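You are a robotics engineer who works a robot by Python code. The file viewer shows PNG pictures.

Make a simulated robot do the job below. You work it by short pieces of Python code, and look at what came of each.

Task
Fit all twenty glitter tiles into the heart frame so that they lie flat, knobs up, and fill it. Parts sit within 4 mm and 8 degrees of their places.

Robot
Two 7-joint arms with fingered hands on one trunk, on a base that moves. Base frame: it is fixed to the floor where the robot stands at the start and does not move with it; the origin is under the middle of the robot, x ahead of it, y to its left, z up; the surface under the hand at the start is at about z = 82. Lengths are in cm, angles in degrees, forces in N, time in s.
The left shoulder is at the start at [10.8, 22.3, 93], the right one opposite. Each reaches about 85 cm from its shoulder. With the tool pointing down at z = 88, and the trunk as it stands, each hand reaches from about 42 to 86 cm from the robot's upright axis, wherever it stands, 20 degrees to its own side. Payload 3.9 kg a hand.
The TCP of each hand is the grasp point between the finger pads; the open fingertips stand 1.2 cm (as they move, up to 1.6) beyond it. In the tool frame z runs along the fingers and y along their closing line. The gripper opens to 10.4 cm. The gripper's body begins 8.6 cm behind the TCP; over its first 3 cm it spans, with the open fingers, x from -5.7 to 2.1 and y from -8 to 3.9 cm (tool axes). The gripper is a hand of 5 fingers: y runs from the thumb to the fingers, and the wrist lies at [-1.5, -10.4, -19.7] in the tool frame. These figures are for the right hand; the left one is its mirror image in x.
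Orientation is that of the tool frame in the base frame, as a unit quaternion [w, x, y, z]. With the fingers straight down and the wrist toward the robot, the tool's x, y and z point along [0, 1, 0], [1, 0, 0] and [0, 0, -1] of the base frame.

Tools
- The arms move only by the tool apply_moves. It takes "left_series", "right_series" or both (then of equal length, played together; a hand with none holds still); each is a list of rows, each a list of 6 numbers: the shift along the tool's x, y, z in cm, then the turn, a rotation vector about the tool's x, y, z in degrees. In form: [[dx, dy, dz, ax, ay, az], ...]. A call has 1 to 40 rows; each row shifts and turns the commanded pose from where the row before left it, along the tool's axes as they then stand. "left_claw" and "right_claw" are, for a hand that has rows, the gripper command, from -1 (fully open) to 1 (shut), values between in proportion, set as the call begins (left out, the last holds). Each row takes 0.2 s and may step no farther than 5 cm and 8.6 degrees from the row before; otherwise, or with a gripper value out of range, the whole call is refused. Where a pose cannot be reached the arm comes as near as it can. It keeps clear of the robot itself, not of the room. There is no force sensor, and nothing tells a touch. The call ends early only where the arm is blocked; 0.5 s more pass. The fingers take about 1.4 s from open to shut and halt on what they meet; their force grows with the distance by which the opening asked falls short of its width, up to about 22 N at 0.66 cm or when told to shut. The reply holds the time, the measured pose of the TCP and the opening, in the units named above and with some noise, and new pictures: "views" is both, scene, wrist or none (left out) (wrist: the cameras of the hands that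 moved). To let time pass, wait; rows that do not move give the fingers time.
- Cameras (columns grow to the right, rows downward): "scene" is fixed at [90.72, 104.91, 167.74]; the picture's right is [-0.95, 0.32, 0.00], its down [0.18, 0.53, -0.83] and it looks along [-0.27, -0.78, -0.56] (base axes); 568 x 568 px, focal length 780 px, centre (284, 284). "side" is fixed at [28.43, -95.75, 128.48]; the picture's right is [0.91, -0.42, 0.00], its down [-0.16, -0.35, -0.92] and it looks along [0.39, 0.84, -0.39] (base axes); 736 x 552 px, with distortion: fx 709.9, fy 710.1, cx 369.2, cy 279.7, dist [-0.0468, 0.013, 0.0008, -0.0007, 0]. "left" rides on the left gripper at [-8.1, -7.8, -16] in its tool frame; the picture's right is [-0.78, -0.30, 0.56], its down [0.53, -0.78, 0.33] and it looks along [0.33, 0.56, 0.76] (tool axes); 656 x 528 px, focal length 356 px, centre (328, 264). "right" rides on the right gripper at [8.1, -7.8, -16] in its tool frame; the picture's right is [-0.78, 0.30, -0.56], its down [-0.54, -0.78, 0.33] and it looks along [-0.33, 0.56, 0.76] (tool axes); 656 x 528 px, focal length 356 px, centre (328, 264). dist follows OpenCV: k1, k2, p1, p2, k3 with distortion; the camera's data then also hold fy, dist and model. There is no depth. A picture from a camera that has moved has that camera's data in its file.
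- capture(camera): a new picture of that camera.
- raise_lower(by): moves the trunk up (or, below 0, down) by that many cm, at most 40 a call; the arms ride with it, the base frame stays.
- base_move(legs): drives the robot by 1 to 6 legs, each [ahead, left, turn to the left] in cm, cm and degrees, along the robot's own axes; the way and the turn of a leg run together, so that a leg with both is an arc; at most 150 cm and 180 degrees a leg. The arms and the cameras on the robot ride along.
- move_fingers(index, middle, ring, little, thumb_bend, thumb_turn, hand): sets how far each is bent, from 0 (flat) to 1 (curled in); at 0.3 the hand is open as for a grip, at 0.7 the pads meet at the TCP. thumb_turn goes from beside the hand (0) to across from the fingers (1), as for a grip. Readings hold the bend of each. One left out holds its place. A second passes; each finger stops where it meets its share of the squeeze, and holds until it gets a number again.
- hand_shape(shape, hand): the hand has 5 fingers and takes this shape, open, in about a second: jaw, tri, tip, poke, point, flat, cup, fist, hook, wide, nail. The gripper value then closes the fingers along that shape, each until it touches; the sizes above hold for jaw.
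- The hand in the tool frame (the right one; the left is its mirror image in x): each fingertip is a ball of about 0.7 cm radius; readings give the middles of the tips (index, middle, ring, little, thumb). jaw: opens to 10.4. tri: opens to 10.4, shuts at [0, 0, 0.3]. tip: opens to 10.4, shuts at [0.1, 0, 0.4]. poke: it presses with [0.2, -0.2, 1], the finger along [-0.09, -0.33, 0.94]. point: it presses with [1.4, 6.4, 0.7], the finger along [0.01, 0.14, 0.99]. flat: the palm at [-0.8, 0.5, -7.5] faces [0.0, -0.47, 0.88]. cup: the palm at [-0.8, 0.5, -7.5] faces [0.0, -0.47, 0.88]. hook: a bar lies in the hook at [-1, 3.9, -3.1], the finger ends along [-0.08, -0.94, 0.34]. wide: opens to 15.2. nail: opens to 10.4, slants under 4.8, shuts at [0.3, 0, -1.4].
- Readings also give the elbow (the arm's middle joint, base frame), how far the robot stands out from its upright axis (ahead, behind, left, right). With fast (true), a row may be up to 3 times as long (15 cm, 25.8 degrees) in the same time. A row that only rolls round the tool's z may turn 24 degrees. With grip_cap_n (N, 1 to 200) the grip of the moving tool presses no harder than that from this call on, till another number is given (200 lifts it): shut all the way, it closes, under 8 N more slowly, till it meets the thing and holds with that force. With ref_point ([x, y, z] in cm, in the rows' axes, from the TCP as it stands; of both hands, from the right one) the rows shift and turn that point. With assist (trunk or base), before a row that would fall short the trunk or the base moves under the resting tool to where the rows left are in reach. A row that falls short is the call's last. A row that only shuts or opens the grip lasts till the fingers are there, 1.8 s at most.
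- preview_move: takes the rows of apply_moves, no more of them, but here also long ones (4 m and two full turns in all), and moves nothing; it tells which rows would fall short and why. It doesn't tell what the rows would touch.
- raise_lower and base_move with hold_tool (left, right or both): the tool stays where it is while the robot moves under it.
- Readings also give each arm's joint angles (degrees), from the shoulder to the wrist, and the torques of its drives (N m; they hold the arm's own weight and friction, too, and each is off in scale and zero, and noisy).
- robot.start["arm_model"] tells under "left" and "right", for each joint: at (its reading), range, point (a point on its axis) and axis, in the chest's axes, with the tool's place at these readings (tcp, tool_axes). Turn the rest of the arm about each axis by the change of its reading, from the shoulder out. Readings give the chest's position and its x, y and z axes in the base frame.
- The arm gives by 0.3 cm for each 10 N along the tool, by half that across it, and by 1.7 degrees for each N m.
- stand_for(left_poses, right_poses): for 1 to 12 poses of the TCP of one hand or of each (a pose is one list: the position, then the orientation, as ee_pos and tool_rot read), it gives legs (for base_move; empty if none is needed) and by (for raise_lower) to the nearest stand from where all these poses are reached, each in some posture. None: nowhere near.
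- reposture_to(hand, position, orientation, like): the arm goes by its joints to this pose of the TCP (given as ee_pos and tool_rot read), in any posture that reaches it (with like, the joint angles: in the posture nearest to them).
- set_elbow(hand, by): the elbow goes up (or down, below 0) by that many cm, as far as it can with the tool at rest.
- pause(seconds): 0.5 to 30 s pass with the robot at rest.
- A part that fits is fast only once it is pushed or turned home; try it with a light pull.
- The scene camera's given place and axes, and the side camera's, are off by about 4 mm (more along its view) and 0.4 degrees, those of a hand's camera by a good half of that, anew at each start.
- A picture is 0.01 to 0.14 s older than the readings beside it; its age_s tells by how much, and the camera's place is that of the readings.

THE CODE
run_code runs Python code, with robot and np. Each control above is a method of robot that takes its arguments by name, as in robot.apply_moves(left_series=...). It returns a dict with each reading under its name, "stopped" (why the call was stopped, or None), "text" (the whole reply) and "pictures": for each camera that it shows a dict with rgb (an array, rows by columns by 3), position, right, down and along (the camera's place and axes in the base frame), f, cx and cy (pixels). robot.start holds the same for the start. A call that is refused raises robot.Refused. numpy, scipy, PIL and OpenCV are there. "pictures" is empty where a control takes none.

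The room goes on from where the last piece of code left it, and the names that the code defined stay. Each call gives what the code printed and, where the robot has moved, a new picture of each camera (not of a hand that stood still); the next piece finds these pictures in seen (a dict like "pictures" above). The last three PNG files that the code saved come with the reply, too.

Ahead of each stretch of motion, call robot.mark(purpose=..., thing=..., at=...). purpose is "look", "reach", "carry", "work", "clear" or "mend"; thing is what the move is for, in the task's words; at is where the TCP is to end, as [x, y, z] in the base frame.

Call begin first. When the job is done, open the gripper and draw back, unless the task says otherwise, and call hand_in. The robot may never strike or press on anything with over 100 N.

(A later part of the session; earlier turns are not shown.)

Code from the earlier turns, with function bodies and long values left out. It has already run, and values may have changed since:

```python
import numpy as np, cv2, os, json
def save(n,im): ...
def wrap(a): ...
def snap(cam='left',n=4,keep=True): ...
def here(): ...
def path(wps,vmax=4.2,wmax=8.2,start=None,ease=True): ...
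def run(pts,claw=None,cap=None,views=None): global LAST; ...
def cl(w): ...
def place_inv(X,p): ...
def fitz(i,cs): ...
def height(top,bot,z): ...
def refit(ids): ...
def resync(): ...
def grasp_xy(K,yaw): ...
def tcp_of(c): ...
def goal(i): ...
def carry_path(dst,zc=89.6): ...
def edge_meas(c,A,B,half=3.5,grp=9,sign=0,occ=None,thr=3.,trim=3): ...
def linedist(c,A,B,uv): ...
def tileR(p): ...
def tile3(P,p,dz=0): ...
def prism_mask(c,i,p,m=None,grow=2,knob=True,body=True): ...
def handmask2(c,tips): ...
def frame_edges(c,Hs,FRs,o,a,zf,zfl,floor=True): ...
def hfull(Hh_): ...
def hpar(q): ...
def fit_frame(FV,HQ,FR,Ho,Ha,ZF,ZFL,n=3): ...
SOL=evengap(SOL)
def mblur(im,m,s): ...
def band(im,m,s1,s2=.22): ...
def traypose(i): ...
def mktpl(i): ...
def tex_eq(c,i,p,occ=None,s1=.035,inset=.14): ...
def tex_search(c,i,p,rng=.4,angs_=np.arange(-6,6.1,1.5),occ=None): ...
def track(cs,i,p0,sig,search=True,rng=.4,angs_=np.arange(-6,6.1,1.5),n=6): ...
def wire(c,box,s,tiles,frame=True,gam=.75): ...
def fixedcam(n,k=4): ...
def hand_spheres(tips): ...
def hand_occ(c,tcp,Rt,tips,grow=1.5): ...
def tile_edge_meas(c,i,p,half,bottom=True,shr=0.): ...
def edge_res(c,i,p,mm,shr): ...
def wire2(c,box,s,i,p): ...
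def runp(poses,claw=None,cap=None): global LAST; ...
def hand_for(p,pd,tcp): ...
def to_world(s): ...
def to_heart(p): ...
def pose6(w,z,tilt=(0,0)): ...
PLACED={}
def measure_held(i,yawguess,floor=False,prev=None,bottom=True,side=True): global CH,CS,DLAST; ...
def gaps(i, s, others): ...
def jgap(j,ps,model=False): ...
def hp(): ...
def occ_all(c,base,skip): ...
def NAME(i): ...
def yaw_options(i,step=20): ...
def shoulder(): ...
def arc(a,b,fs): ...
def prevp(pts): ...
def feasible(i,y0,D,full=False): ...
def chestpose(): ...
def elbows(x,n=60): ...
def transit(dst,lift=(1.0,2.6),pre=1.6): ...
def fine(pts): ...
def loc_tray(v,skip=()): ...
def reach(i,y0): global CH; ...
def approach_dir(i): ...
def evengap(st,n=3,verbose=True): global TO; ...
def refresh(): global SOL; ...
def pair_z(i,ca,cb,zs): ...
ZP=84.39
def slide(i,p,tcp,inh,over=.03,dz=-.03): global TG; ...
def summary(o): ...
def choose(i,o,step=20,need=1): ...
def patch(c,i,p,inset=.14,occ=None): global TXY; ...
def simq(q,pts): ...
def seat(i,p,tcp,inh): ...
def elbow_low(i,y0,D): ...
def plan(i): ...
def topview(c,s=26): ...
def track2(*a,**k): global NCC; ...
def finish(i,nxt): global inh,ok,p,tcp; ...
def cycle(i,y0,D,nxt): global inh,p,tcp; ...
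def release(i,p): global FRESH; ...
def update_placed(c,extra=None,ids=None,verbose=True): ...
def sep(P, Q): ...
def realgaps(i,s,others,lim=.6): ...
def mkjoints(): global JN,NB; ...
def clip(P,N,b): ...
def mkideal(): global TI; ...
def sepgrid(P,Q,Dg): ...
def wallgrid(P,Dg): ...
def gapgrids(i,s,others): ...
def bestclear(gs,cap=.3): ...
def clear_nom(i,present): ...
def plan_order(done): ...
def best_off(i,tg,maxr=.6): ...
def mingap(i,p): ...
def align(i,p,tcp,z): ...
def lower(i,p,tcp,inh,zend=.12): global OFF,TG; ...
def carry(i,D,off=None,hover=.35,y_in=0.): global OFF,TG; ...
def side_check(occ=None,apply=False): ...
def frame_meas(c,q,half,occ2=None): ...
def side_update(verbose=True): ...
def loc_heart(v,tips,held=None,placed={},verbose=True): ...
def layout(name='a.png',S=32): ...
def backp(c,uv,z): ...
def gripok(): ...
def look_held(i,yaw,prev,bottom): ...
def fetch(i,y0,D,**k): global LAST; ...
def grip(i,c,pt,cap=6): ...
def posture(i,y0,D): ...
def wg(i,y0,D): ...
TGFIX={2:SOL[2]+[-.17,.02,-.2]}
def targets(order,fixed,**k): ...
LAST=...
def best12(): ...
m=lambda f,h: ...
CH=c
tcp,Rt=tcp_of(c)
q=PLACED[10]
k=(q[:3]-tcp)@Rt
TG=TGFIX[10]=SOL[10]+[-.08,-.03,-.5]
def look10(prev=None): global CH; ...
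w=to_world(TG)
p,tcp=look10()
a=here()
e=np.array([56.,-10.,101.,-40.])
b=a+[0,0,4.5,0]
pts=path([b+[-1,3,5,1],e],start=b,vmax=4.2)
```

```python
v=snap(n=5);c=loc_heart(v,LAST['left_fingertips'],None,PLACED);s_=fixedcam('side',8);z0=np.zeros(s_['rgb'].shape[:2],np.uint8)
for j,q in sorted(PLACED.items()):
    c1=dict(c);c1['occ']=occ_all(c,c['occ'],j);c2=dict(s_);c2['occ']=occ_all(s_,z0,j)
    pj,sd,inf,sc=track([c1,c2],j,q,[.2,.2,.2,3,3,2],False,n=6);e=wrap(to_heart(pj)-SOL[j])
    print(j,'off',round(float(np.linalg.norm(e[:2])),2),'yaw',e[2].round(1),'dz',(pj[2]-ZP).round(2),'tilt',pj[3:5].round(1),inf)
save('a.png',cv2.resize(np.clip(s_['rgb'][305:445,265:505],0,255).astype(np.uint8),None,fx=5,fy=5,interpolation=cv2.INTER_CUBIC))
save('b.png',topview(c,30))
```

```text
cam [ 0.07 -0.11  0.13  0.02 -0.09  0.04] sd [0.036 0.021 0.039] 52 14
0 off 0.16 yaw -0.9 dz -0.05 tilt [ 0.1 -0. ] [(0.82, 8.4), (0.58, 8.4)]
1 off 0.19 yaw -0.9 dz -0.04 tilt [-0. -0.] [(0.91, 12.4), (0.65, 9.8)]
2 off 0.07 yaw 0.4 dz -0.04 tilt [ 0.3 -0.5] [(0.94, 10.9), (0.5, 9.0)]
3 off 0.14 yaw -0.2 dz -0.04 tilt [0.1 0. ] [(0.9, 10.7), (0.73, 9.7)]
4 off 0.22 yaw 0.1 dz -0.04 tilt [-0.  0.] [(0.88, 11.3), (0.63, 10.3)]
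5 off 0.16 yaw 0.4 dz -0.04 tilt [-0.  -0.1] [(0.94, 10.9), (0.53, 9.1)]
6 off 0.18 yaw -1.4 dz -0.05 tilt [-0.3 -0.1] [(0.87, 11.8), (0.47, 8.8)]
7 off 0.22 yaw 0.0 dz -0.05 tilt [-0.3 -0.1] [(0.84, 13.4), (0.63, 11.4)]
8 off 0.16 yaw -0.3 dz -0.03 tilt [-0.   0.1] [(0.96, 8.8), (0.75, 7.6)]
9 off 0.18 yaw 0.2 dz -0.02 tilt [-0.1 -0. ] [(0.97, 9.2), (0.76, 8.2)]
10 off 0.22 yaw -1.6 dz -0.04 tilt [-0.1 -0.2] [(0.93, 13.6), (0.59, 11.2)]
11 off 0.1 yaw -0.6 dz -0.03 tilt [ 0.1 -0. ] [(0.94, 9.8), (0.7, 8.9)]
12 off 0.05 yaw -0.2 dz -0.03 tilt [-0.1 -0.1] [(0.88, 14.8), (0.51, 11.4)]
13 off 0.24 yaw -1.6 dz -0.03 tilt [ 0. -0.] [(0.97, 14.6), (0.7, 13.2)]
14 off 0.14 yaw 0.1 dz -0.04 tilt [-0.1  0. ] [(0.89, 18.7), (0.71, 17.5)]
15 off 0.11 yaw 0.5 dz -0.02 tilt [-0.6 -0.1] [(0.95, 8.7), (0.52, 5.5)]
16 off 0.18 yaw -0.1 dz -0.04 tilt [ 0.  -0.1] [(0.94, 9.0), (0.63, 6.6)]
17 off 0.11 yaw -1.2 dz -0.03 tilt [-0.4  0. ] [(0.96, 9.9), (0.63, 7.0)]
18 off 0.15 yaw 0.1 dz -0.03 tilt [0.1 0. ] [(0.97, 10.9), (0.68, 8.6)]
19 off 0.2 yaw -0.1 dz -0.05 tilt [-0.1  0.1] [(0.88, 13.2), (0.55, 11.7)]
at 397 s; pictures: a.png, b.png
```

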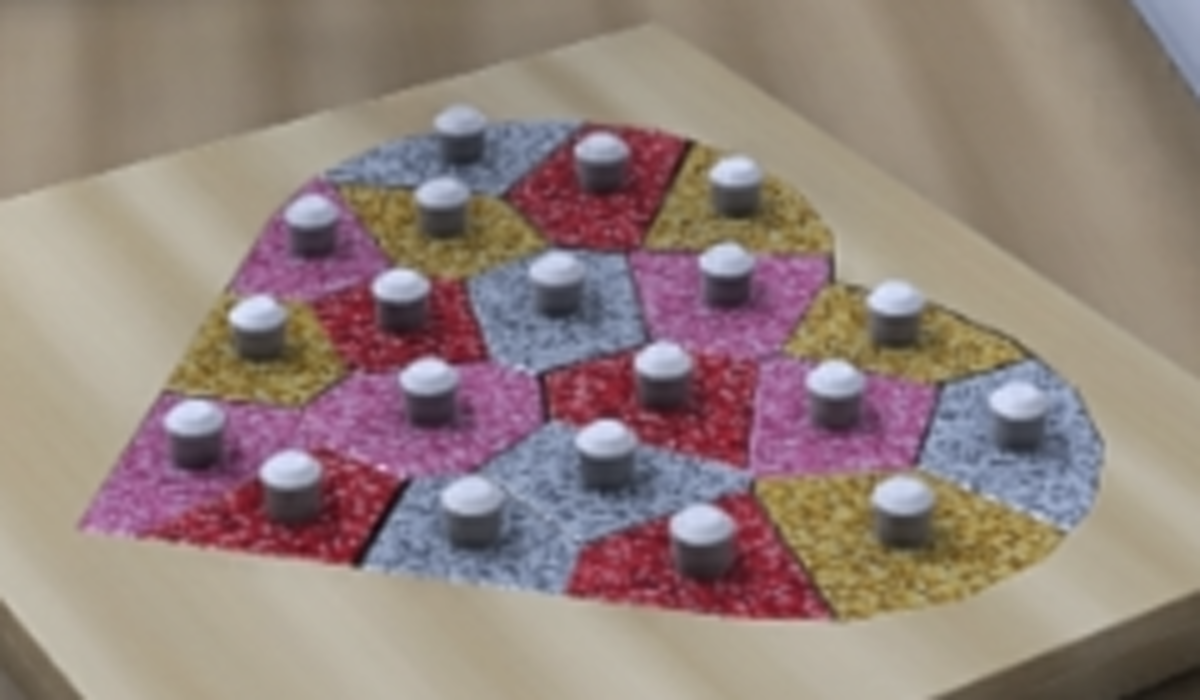

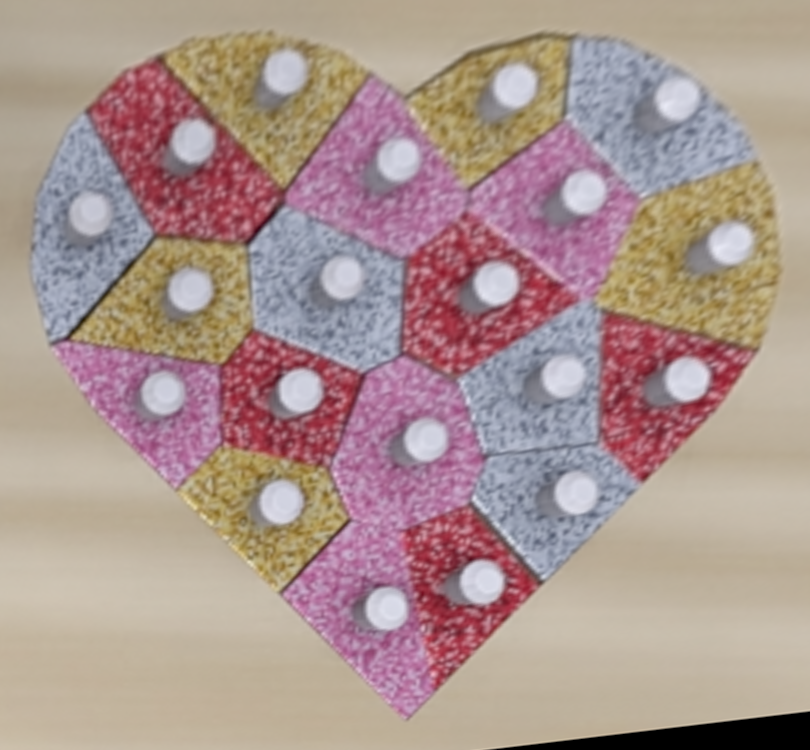

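Request:
hand_in()

```text
Handed in.
```

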